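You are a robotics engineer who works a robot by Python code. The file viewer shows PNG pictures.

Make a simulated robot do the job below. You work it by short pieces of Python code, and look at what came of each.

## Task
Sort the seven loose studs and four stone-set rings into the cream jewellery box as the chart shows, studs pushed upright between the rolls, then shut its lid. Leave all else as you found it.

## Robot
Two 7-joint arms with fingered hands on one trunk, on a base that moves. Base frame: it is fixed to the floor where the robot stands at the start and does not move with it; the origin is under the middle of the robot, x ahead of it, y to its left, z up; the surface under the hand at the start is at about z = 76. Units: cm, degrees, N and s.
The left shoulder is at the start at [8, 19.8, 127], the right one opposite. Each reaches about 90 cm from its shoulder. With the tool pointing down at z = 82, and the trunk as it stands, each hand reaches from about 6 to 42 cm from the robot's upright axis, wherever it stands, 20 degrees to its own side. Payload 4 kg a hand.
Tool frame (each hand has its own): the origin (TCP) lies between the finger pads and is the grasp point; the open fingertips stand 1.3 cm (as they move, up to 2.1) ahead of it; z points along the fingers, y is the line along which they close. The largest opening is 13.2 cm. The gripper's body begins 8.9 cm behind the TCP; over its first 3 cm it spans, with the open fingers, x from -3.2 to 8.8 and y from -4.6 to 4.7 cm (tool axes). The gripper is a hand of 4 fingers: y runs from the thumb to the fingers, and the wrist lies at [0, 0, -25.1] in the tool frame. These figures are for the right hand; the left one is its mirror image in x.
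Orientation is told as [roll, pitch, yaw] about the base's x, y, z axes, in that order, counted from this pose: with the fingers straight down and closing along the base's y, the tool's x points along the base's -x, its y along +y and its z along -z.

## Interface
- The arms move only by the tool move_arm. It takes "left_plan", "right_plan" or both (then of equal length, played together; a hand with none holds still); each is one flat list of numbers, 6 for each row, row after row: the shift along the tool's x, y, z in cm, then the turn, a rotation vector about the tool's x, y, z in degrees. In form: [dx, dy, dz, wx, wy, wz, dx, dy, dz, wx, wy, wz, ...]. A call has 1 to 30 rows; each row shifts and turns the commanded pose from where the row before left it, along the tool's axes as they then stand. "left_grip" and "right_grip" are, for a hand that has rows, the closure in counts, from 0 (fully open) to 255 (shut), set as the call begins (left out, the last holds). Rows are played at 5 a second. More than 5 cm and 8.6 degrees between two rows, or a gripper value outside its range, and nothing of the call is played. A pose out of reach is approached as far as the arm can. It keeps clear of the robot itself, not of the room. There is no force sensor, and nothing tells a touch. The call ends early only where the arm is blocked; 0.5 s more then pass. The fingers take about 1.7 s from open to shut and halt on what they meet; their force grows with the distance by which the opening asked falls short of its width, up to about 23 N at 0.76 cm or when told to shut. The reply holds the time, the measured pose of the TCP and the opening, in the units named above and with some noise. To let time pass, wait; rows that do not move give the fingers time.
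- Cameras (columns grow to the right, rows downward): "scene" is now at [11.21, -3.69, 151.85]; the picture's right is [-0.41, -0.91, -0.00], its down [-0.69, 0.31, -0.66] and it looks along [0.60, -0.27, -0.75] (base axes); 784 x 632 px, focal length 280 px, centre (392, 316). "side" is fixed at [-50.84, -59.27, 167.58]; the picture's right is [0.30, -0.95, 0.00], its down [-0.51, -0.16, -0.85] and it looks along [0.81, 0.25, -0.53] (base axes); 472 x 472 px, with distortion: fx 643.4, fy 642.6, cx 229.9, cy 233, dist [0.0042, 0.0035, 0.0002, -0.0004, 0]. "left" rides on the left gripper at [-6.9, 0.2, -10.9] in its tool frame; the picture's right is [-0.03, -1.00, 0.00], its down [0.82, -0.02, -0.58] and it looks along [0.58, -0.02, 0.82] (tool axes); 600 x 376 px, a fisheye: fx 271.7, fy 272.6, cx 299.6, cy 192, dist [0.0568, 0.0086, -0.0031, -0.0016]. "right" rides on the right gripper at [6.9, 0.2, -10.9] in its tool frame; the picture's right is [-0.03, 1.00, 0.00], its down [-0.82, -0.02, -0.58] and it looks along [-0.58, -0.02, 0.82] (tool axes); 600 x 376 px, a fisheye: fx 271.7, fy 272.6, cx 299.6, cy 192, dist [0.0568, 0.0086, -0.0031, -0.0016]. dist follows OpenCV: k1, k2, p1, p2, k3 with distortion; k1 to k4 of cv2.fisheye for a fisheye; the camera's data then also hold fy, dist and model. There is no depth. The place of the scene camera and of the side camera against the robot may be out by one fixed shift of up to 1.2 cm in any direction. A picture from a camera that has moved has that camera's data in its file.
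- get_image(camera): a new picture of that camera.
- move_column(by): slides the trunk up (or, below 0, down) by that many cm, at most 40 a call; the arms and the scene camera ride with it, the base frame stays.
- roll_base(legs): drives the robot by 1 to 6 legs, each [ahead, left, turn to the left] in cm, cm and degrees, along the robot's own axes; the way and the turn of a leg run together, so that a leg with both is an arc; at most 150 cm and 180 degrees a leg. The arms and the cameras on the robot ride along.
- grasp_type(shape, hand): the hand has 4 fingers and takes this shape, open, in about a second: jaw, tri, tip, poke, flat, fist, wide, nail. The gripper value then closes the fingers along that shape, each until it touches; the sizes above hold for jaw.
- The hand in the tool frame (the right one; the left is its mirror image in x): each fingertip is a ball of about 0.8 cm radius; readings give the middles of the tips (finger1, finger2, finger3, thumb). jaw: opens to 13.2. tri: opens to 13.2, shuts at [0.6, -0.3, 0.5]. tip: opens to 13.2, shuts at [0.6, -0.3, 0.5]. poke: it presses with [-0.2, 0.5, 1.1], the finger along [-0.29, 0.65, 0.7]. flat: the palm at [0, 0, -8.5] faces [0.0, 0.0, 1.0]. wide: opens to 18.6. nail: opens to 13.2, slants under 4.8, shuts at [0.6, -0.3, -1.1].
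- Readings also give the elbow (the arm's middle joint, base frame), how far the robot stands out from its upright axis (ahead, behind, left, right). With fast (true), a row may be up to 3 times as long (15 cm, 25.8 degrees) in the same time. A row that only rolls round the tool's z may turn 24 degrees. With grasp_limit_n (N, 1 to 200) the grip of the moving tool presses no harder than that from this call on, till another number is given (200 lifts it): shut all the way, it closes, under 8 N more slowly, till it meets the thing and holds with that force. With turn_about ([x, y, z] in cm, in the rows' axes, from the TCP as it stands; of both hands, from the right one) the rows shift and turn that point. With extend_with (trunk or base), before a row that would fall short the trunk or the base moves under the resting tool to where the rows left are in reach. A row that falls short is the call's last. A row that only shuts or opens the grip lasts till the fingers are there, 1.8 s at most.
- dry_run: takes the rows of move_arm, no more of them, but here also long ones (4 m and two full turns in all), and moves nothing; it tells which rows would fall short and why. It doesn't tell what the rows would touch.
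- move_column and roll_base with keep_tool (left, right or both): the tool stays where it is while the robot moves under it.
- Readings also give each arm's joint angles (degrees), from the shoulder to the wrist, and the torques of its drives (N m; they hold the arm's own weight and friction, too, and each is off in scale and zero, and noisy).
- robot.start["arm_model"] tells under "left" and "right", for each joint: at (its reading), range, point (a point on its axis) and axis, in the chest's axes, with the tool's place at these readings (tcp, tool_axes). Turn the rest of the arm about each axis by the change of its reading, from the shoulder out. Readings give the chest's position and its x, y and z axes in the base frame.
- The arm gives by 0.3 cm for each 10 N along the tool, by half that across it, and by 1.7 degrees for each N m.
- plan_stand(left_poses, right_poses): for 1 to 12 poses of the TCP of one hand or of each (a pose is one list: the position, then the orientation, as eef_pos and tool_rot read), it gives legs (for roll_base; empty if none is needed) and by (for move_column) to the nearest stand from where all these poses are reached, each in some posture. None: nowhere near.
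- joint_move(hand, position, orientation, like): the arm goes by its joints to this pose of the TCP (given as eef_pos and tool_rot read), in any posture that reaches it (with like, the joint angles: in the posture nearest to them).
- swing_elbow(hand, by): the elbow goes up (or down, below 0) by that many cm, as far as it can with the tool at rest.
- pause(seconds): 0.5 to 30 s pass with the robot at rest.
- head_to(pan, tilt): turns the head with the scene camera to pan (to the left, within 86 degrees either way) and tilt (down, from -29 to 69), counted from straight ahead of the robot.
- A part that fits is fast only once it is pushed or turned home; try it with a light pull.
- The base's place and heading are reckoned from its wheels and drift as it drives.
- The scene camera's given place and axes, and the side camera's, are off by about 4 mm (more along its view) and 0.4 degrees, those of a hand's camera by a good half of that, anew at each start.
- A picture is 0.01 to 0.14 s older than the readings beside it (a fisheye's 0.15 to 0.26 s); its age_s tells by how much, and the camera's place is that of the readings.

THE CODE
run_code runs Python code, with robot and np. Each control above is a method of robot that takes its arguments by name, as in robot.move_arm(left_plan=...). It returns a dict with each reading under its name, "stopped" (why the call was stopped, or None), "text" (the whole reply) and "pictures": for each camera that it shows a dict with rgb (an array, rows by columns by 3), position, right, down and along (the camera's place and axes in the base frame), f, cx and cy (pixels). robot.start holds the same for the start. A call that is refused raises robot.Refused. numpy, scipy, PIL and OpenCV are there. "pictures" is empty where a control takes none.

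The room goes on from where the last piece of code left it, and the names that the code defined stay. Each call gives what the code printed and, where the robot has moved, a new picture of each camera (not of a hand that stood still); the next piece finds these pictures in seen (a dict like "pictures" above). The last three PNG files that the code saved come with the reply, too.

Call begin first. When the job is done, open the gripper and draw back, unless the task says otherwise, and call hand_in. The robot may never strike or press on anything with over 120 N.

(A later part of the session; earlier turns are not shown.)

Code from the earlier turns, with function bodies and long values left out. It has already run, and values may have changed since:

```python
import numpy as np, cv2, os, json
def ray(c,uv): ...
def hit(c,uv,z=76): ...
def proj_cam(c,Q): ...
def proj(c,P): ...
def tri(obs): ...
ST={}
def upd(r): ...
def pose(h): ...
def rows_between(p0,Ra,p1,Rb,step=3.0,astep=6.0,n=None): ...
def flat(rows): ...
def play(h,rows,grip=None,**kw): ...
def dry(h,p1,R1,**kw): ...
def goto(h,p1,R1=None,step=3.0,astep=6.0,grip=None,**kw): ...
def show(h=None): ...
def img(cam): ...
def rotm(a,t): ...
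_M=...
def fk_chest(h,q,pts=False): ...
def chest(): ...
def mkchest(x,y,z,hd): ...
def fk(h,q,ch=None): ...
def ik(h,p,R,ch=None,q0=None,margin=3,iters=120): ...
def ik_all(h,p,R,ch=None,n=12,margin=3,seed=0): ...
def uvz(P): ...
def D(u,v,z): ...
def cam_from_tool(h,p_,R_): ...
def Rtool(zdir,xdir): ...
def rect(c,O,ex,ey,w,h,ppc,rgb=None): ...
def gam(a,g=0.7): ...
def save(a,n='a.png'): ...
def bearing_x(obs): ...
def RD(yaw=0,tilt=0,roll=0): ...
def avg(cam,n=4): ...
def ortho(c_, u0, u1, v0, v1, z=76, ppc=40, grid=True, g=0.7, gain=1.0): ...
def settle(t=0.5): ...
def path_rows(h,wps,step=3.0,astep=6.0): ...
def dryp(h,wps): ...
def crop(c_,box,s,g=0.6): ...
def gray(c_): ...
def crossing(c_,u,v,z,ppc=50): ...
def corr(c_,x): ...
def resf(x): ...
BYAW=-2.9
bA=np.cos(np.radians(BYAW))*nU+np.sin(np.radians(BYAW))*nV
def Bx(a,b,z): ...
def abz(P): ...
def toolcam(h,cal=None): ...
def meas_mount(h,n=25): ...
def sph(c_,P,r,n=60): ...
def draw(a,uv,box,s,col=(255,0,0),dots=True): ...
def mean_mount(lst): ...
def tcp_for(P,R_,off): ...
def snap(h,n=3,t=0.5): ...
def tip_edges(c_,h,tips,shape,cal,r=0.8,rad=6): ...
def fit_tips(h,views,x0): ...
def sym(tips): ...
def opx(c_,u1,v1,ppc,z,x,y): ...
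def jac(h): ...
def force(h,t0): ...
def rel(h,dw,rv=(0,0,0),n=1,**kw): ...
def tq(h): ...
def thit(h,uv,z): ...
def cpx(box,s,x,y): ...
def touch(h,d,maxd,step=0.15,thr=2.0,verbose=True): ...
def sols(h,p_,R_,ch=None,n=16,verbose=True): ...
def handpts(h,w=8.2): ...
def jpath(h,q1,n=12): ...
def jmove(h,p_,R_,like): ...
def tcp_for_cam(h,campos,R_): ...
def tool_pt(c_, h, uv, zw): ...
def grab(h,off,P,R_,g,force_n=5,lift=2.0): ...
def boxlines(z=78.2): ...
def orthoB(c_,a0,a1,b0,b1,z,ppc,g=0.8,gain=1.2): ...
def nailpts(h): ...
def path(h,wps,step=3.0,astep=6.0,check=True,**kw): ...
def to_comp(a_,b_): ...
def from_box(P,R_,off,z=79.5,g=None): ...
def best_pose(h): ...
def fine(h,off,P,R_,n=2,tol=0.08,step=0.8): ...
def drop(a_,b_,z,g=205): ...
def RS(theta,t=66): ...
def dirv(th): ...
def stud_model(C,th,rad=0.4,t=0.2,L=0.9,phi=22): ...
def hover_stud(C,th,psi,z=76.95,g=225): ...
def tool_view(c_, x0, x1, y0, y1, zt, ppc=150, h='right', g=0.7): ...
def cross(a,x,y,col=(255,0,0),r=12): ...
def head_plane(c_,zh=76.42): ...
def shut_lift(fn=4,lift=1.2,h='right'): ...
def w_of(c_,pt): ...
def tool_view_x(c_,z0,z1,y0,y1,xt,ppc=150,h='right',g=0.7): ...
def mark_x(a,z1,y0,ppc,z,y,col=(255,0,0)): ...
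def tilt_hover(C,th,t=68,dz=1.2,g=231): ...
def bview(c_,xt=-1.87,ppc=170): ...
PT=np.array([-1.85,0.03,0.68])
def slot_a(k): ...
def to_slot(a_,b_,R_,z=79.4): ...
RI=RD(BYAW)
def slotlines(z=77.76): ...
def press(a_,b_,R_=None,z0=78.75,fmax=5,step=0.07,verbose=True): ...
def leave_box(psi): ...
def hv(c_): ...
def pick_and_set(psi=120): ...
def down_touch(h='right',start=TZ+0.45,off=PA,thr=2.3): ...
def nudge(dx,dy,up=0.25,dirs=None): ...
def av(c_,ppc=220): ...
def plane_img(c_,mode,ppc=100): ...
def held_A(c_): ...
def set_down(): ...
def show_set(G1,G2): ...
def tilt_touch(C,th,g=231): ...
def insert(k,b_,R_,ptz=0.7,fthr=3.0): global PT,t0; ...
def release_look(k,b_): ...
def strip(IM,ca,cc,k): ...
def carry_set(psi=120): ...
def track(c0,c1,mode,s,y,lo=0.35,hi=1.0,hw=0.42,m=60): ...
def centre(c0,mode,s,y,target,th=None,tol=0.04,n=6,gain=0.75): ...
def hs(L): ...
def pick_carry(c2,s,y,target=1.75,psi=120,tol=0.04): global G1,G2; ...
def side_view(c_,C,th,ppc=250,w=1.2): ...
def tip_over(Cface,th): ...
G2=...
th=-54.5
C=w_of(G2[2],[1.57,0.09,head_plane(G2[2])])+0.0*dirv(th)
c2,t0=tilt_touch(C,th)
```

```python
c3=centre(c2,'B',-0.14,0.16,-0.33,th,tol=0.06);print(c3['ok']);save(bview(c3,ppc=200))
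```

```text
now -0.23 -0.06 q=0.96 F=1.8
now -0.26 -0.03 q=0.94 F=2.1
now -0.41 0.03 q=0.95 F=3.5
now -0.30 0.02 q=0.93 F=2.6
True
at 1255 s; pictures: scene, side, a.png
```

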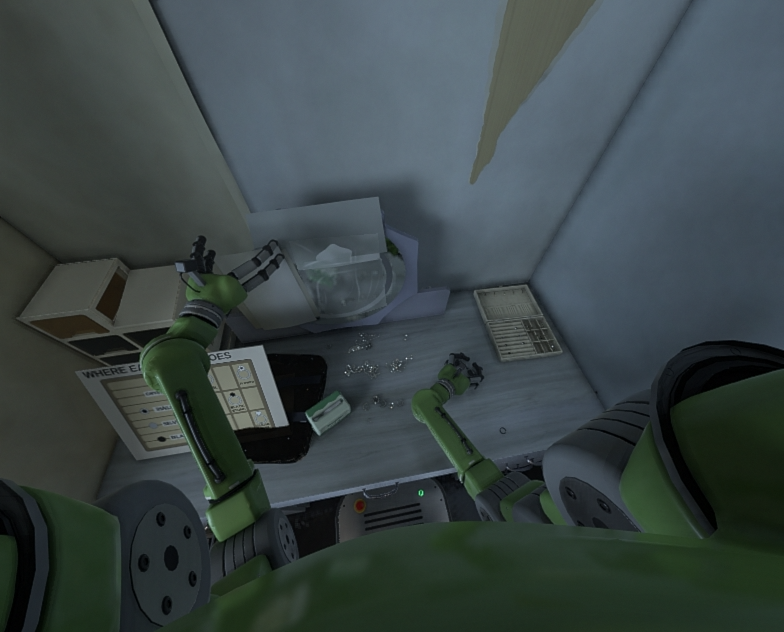

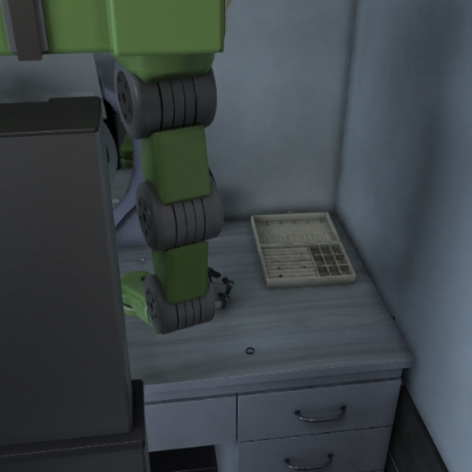

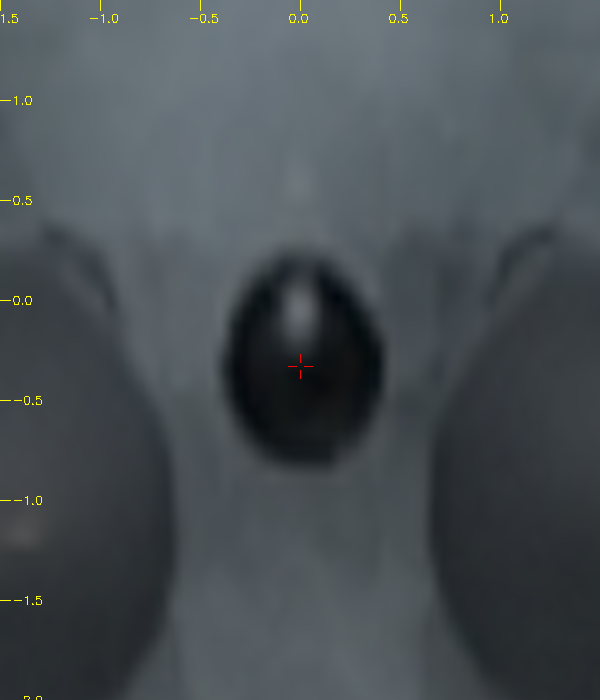

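```python
G=shut_lift(4,1.5); save(hs([bview(c_,ppc=150) for c_ in G]))
```

```text
shut [[1.84, 0.51, -1.11], [-1.81, 0.9, -1.02], [-1.84, -0.98, -1.07], [1.74, -0.68, -1.24]]
lifted [[1.84, 0.51, -1.11], [-1.81, 0.9, -1.02], [-1.84, -0.98, -1.07], [1.74, -0.68, -1.24]]
at 1260 s; pictures: scene, right, left, side, a.png
```

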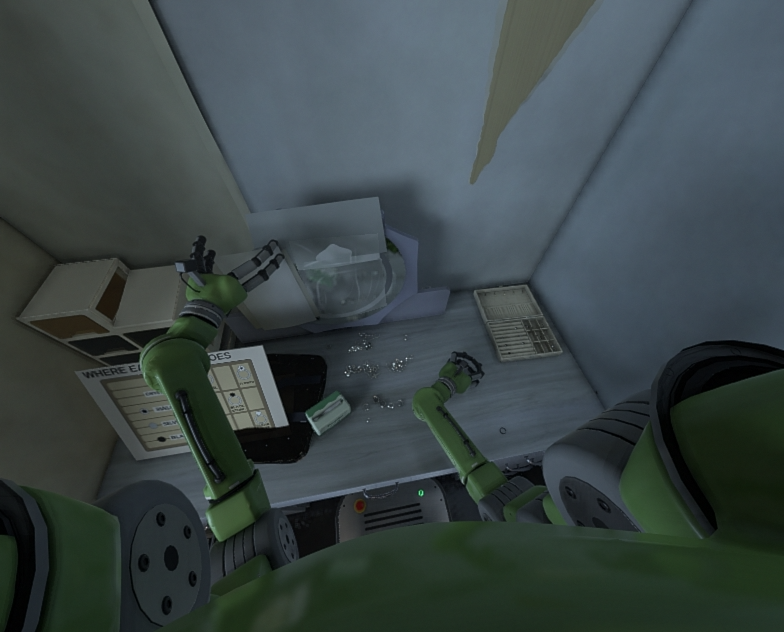

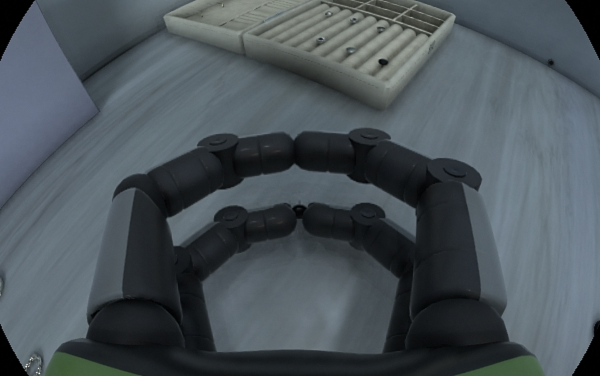

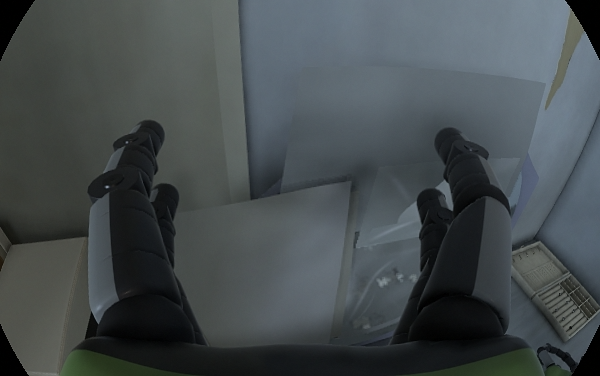

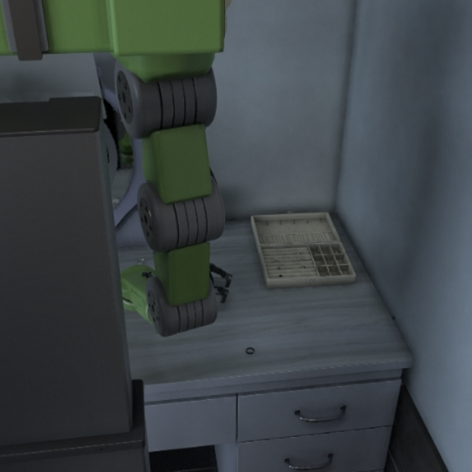

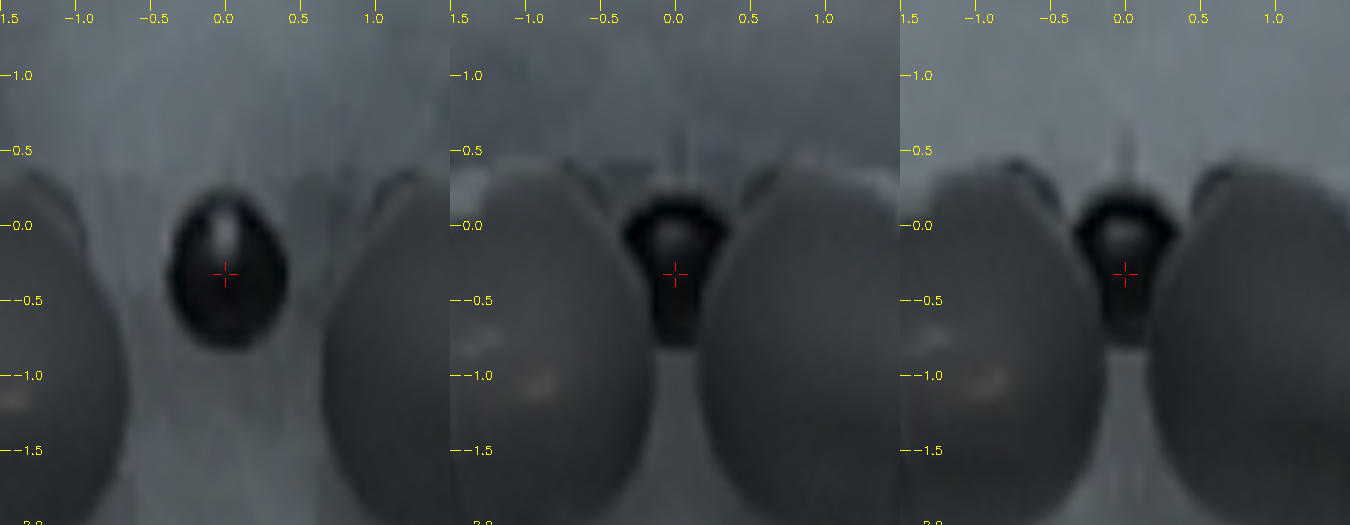

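```python
IM=insert(8,6.95,RI,0.70)
q=abz(w_of(IM[-1],PT));print(q)
if q[2]<77.3:
    ca,cc=release_look(8,6.95); strip(IM,ca,cc,8)
else:
    save(hs([tool_view_x(c_,-1.5,1.5,-0.7,0.7,-1.87,150,g=0.55) for c_ in IM[:7]]))
```

```text
[-5.45  6.87 79.19]
held [ 0.9  -0.98]
[-5.38  6.94 78.35]
0.02/78.09:-0.3 -0.04/77.91:0.0 -0.14/77.76:-0.5 -0.06/77.72:-0.3 -0.04/77.54:0.4 -0.04/77.38:-0.7 -0.02/77.18:-0.3 -0.04/77.09:0.8 -0.01/77.08:1.5 0.06/76.85:3.5 [ 0.9  -1.02 -0.98 -1.07]
[-5.31  7.   76.85]
at 1297 s; pictures: scene, right, left, side, a.png
```

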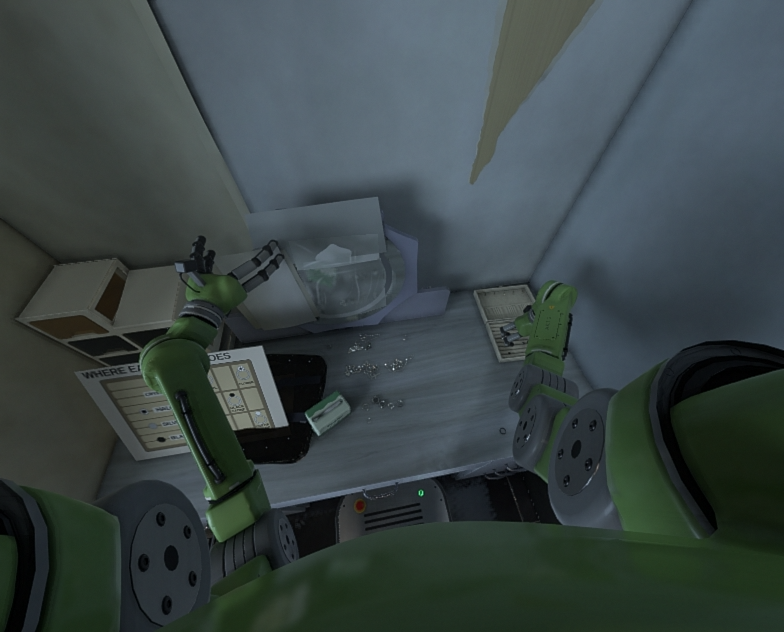

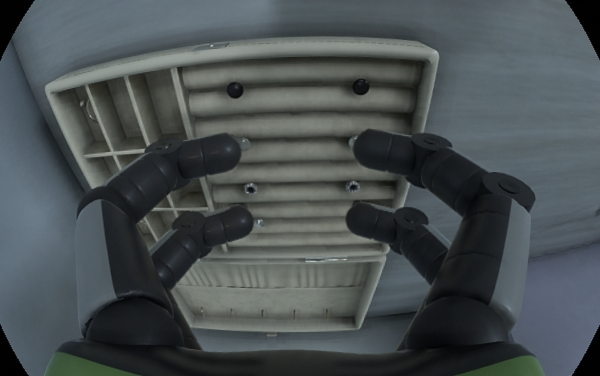

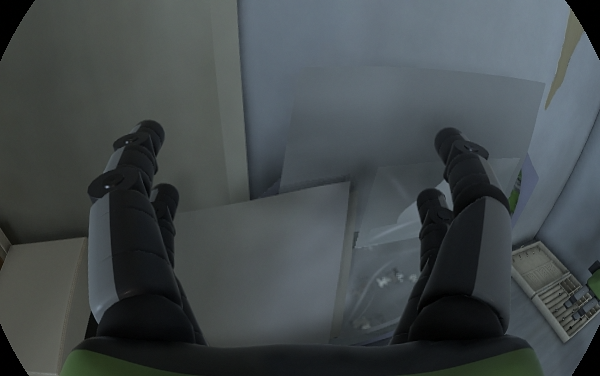

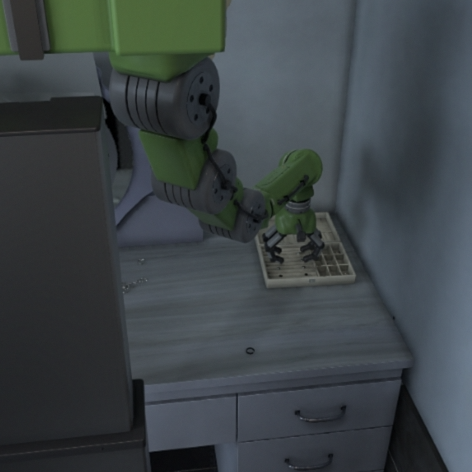

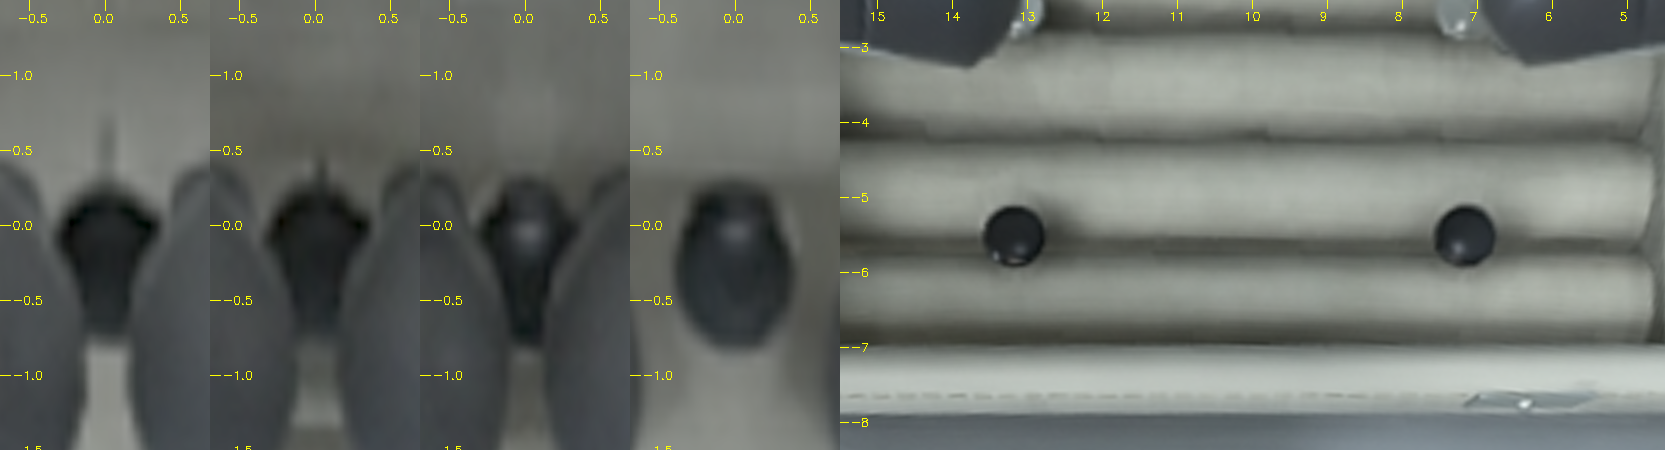

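```python
path('right',[(Bx(2.5,10,81.5),RD(BYAW,0))],grip=0);settle(1.5);V1=snap('right',6)
save(hs([orthoB(V1,-7.5,7.5,3.5,16.5,78.15,60),crop(V1,(170,0,430,260),3.4)]))
```

```text
at 1300 s; pictures: scene, right, left, side, a.png
```

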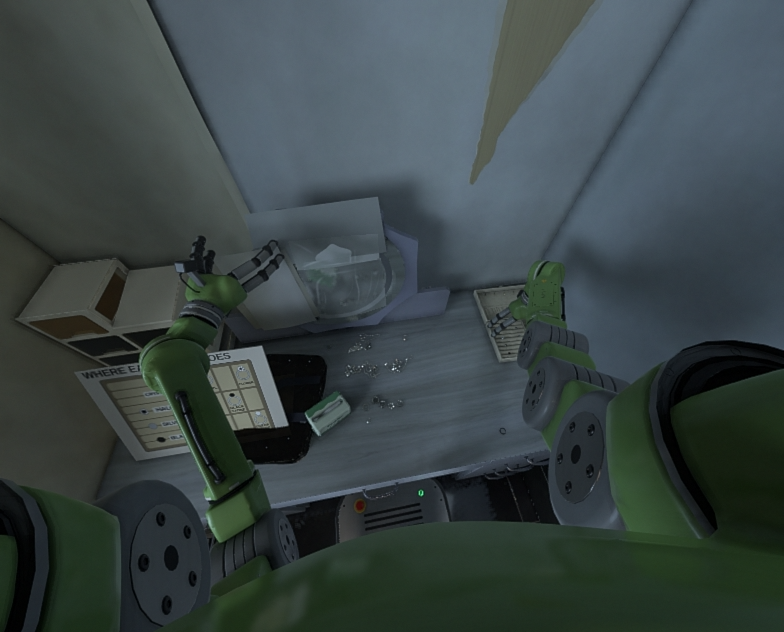

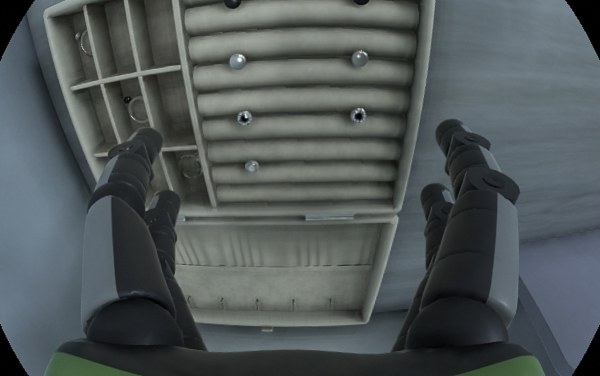

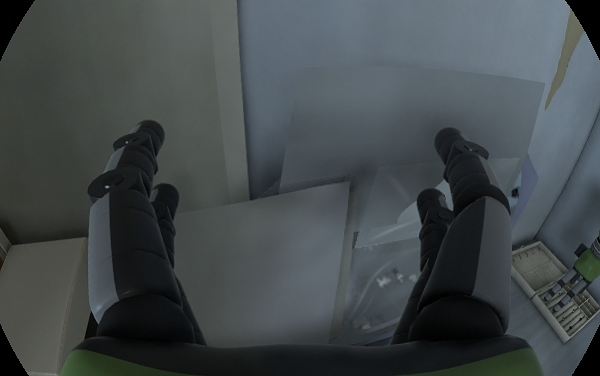

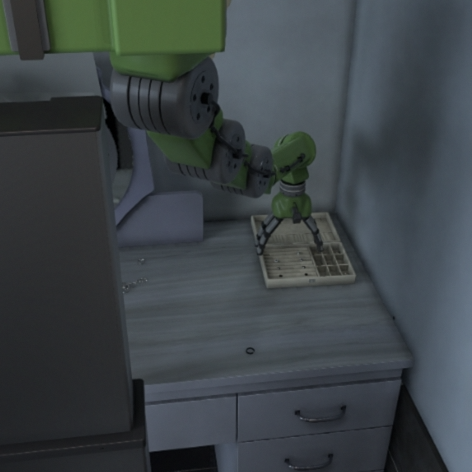

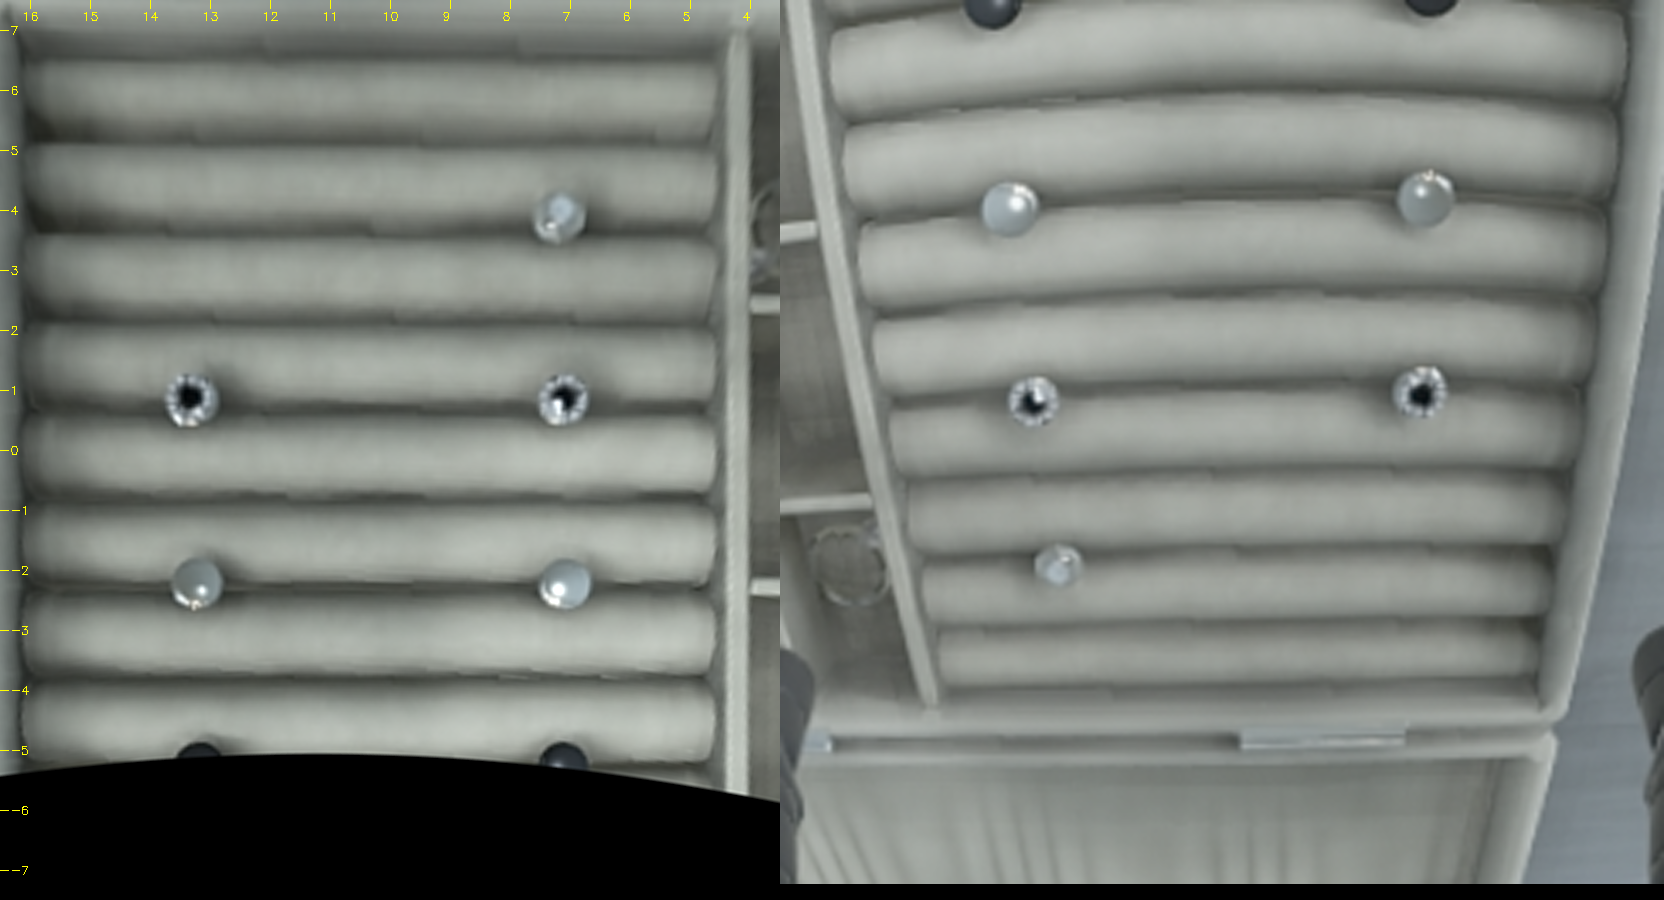

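```python
wp=[(Bx(1,11,84),RD(BYAW,0)),(Bx(1,11,84),RD(BYAW-45,10)),(Bx(1,9.5,83.5),RD(BYAW-90,40)),(Bx(0.8,9,82.6),RD(BYAW-90,52))]
print(dryp('right',wp))
path('right',wp,step=2,astep=7);settle(1);V2=snap('right',6);print(abz(V2['position']))
save(crop(V2,(130,0,470,200),4.5))
```

```text
every row is in reach
[ 1.03 21.67 84.24]
at 1306 s; pictures: scene, right, left, side, a.png
```

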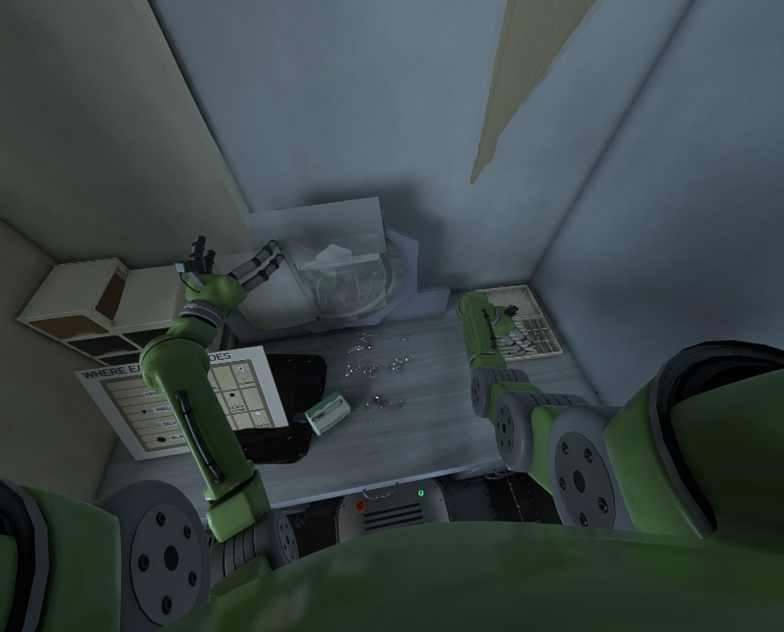

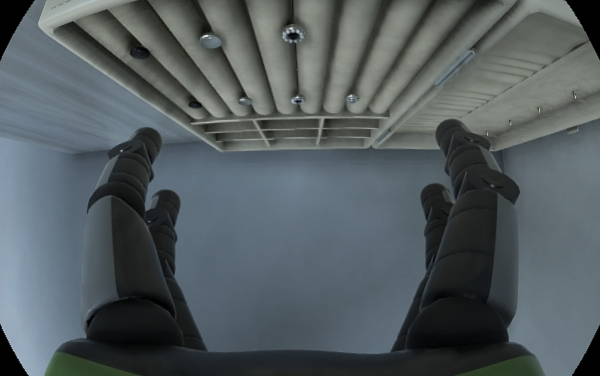

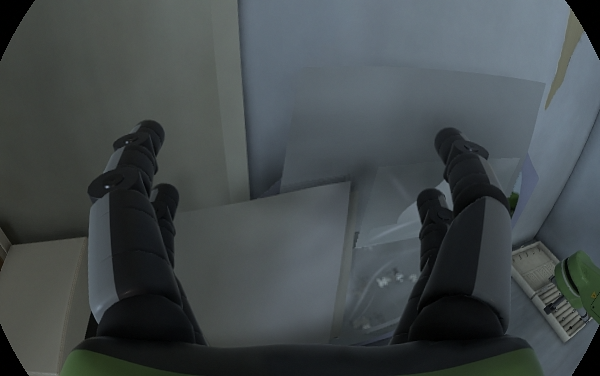

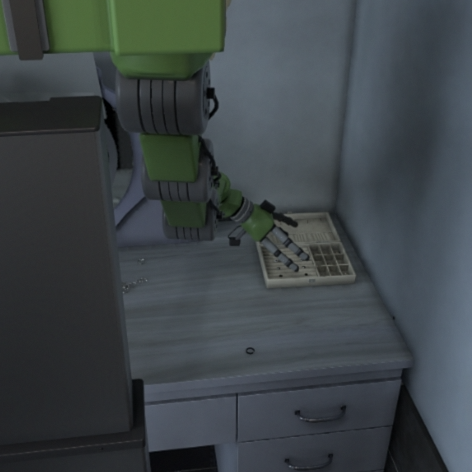

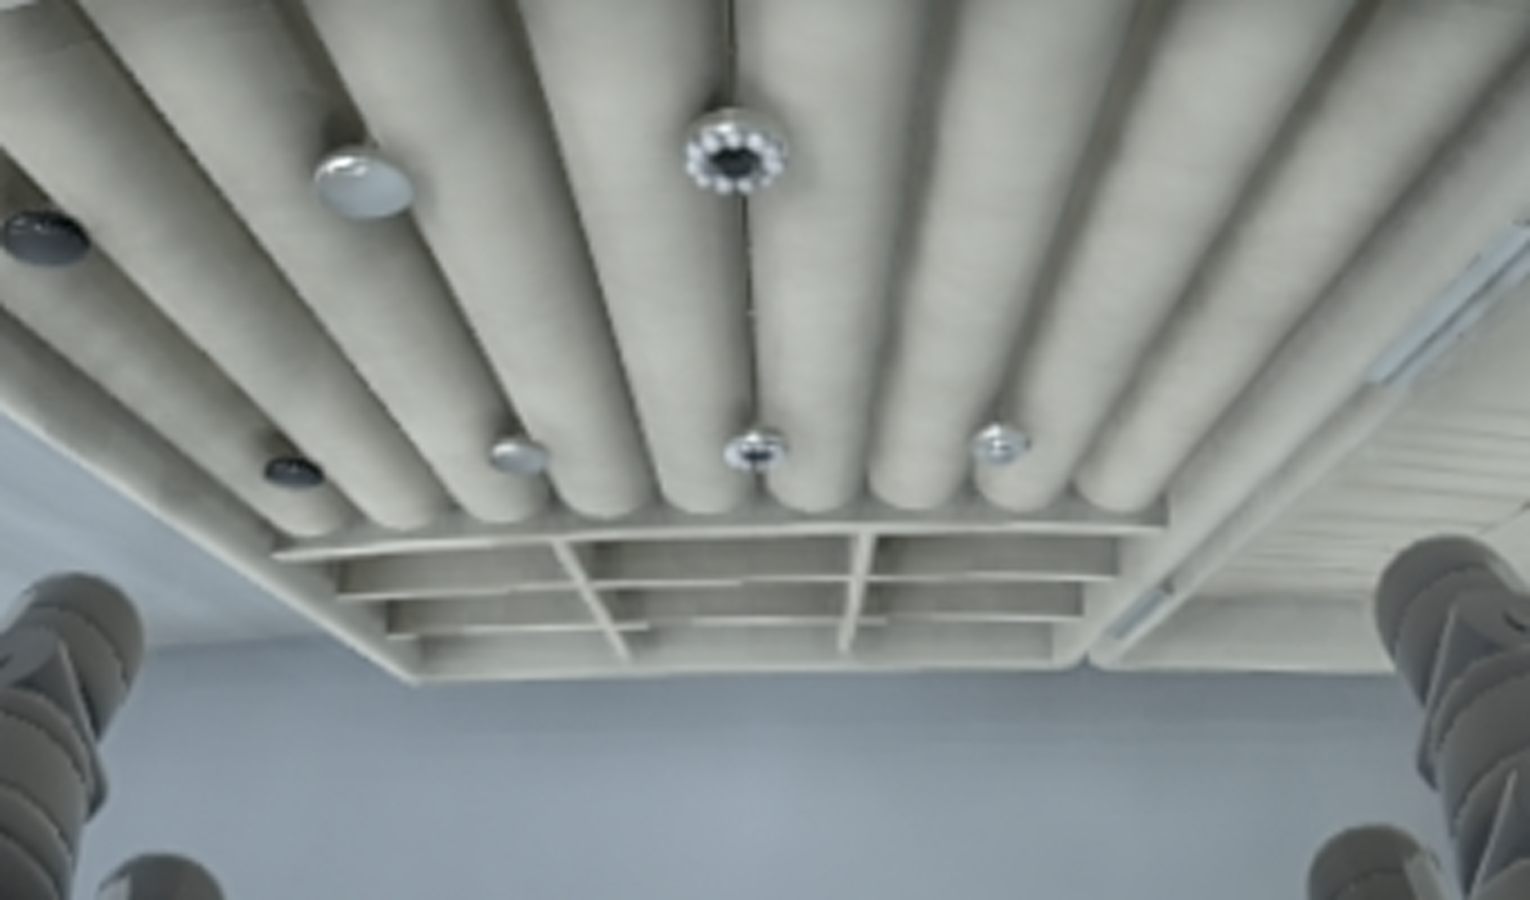

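```python
save(hs([orthoB(V2,-7.5,7.5,3.5,16.5,78.15,60),orthoB(V1,-7.5,7.5,3.5,16.5,78.15,60)]))
```

```text
at 1306 s; pictures: a.png
```

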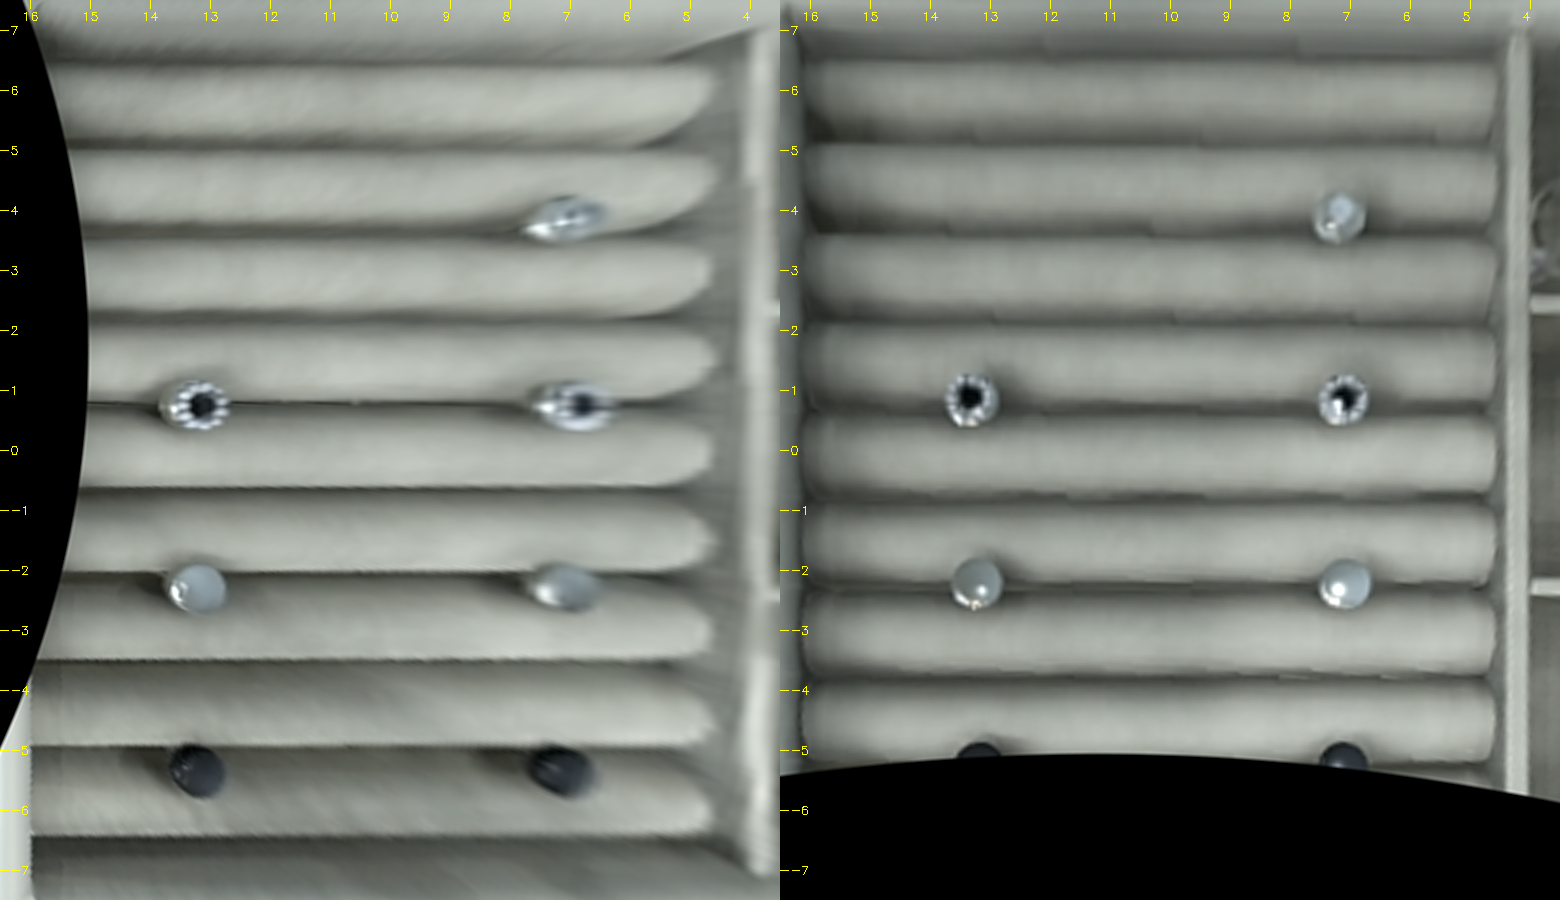

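```python
S=avg('scene',4);Sd=avg('side',4)
a1=crop(S,(360,180,600,400),4);a2=crop(Sd,(110,140,400,320),3.2)
save(hs([a1,a2]))
for nm,uvs,uvd in [('stand base right-front bottom',(447,313),(203,239)),('stand base right top',(449,287),(203,193))]:
    P,e=tri([(S,uvs),(Sd,uvd)]);print(nm,uvz(P),e)
save(hs([crop(V2,(340,0,600,200),4),crop(V1,(150,190,420,350),3.5)]),'b.png')
print(ST['right_joint angles'],chest()[0])
```

```text
stand base right-front bottom [ 67.88 -45.03  79.57] [[-2.5, 1.7], [3.4, -2.4]]
stand base right top [ 70.57 -45.08  91.18] [[-1.3, 0.9], [1.6, -1.2]]
[13.6, 25.8, -1.7, 52.3, 101.0, 87.2, 158.6] [  9.11 -11.76 137.95]
at 1306 s; pictures: a.png, b.png
```

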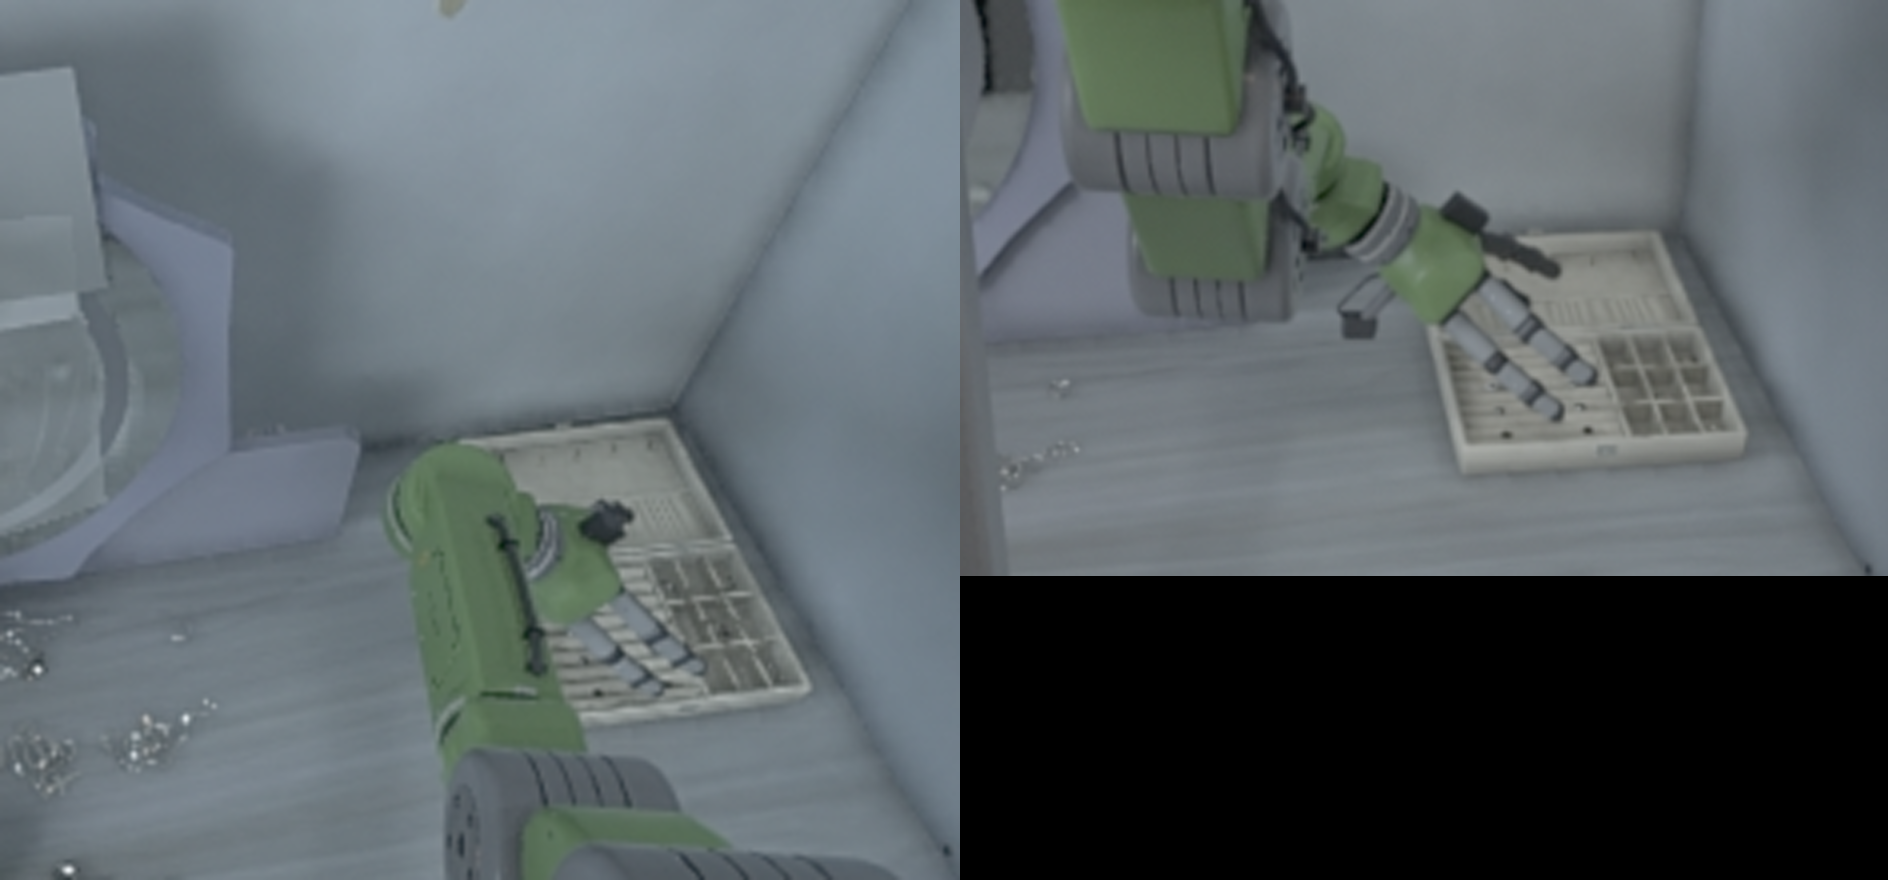

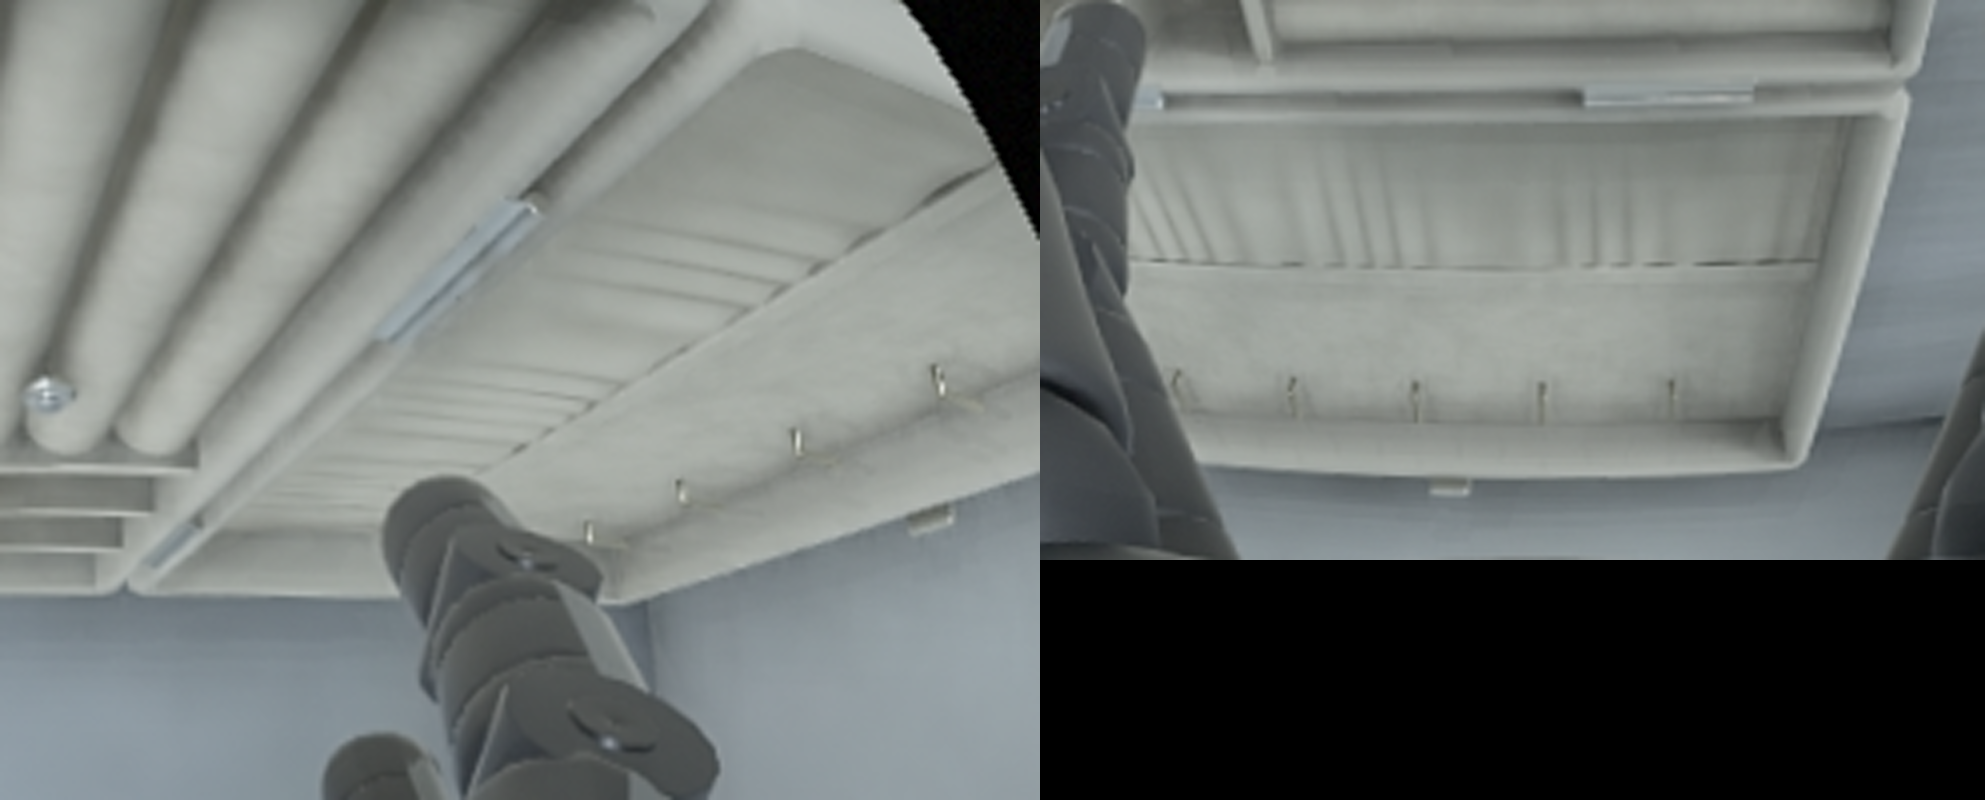

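```python
path('right',[(Bx(1,12,84),RD(BYAW-90,52))],grip=190)
wp=[(Bx(5,19,84),RD(BYAW-75,55)),(Bx(9,20,82),RD(BYAW-70,60))]
print(dryp('right',wp))
path('right',wp,step=2,astep=7);settle(1);V3=snap('right',6);print(abz(V3['position']));show('right')
# side elevation on the plane b=16.75
def elevB(c_,a0,a1,z0,z1,b,ppc,g=0.7):
    a=gam(rect(c_,Bx(a1,b,z1),-bA,np.array([0,0,-1.]),a1-a0,z1-z0,ppc),g).copy()
    for z in range(int(np.ceil(z0)),int(z1)+1):
        y=int((z1-z)*ppc);cv2.line(a,(0,y),(8,y),(255,255,0),1);cv2.putText(a,str(z),(10,y+4),0,0.4,(255,255,0),1)
    for u in range(int(np.ceil(a0)),int(a1)+1):
        x=int((a1-u)*ppc);cv2.line(a,(x,0),(x,8),(255,255,0),1);cv2.putText(a,str(u),(x-8,20),0,0.4,(255,255,0),1)
    return a
save(elevB(V3,-1,26,74.5,81,16.75,60))
```

```text
every row is in reach
[ 4.97 32.01 81.87]
right [80.72, -22.71, 82.27] [0.0, -59.5, -48.1] w 3.34 q [-0.9, 32.5, -6.6, 41.0, 92.6, 76.7, 171.7] elb [41.88, -17.79, 110.68]
at 1311 s; pictures: scene, right, left, side, a.png
```

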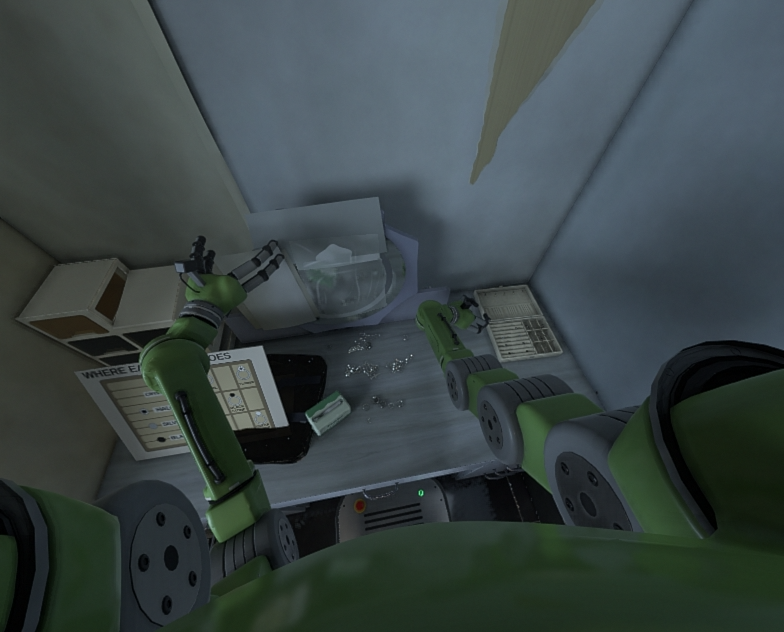

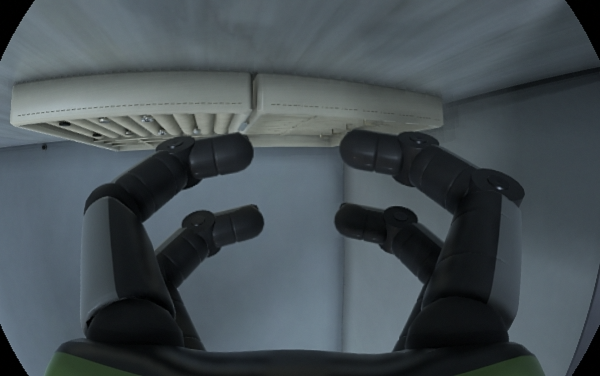

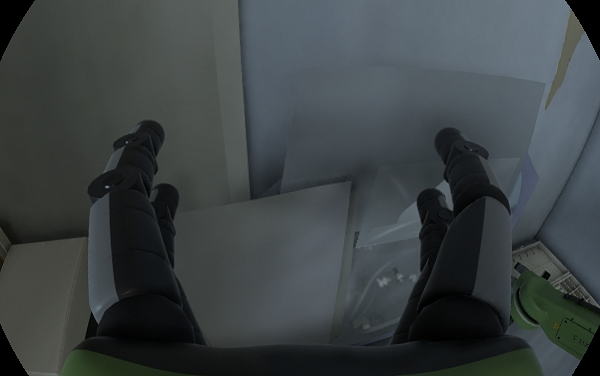

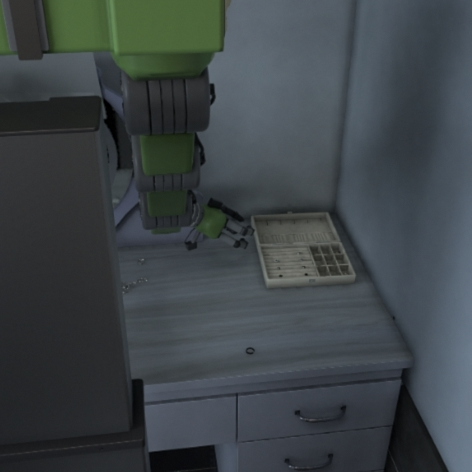

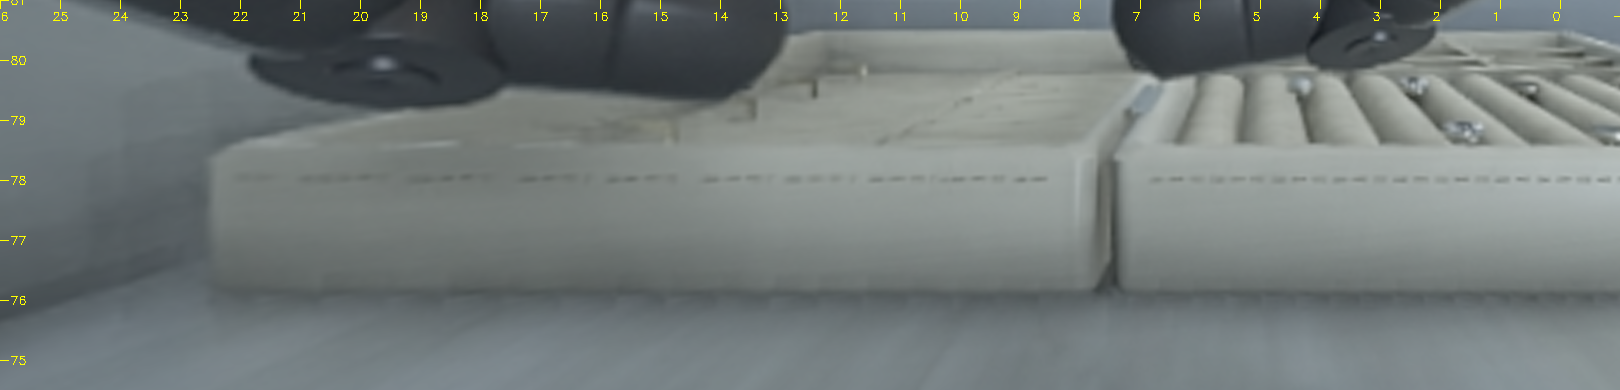

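```python
wp=[(Bx(3,19,86),RD(BYAW-70,50)),(D(50,-52,88),RD(-40,15)),(D(48,-50,88),RD(30,0)),(D(48,-50,88),RD(100,0)),(D(50,-52,88),RS(BYAW,30))]
print(dryp('right',wp))
path('right',wp,step=2.5,astep=8);show('right')
r=upd(robot.grasp_type(shape='tip',hand='right'));print(ST['right_fingertips'],ST['right_width'])
IMS=[]
for g in (120,190,230,255):
    play('right',[[0]*6],grip=g,grasp_limit_n=5);settle(1.0);print(g,ST['right_fingertips'],ST['right_width']);IMS.append(crop(snap('right',2),(50,50,550,376),1.5))
save(np.vstack([hs(IMS[:2]),hs(IMS[2:])]))
print(_M['right']['rng'])
```

```text
every row is in reach
right [67.33, -25.93, 87.94] [0.3, 30.0, -157.9] w 3.34 q [32.1, -19.6, 30.7, 96.0, 164.9, 96.4, -147.7] elb [25.52, -26.74, 104.02]
[[1.74, 7.01, 0.7], [-1.77, 6.91, 0.58], [-1.83, -6.91, 0.59], [1.72, -7.01, 0.58]] 12.51
120 [[1.74, 4.22, 0.54], [-1.79, 4.32, 0.52], [-1.74, -4.29, 0.52], [1.83, -4.38, 0.47]] 7.02
190 [[1.88, 2.35, 0.51], [-1.79, 2.42, 0.54], [-1.78, -2.37, 0.54], [1.78, -2.51, 0.52]] 3.38
230 [[1.76, 1.43, 0.48], [-1.82, 1.44, 0.46], [-1.79, -1.36, 0.58], [1.78, -1.57, 0.5]] 1.26
255 [[1.81, 0.76, 0.58], [-1.76, 0.55, 0.48], [-1.78, -0.65, 0.55], [1.82, -0.59, 0.45]] 0.02
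[[-107.  107.]
 [ -66.  124.]
 [ -26.   95.]
 [   2.  147.]
 [-164.  164.]
 [-164.  164.]
 [-172.  172.]]
at 1334 s; pictures: scene, right, side, a.png
```

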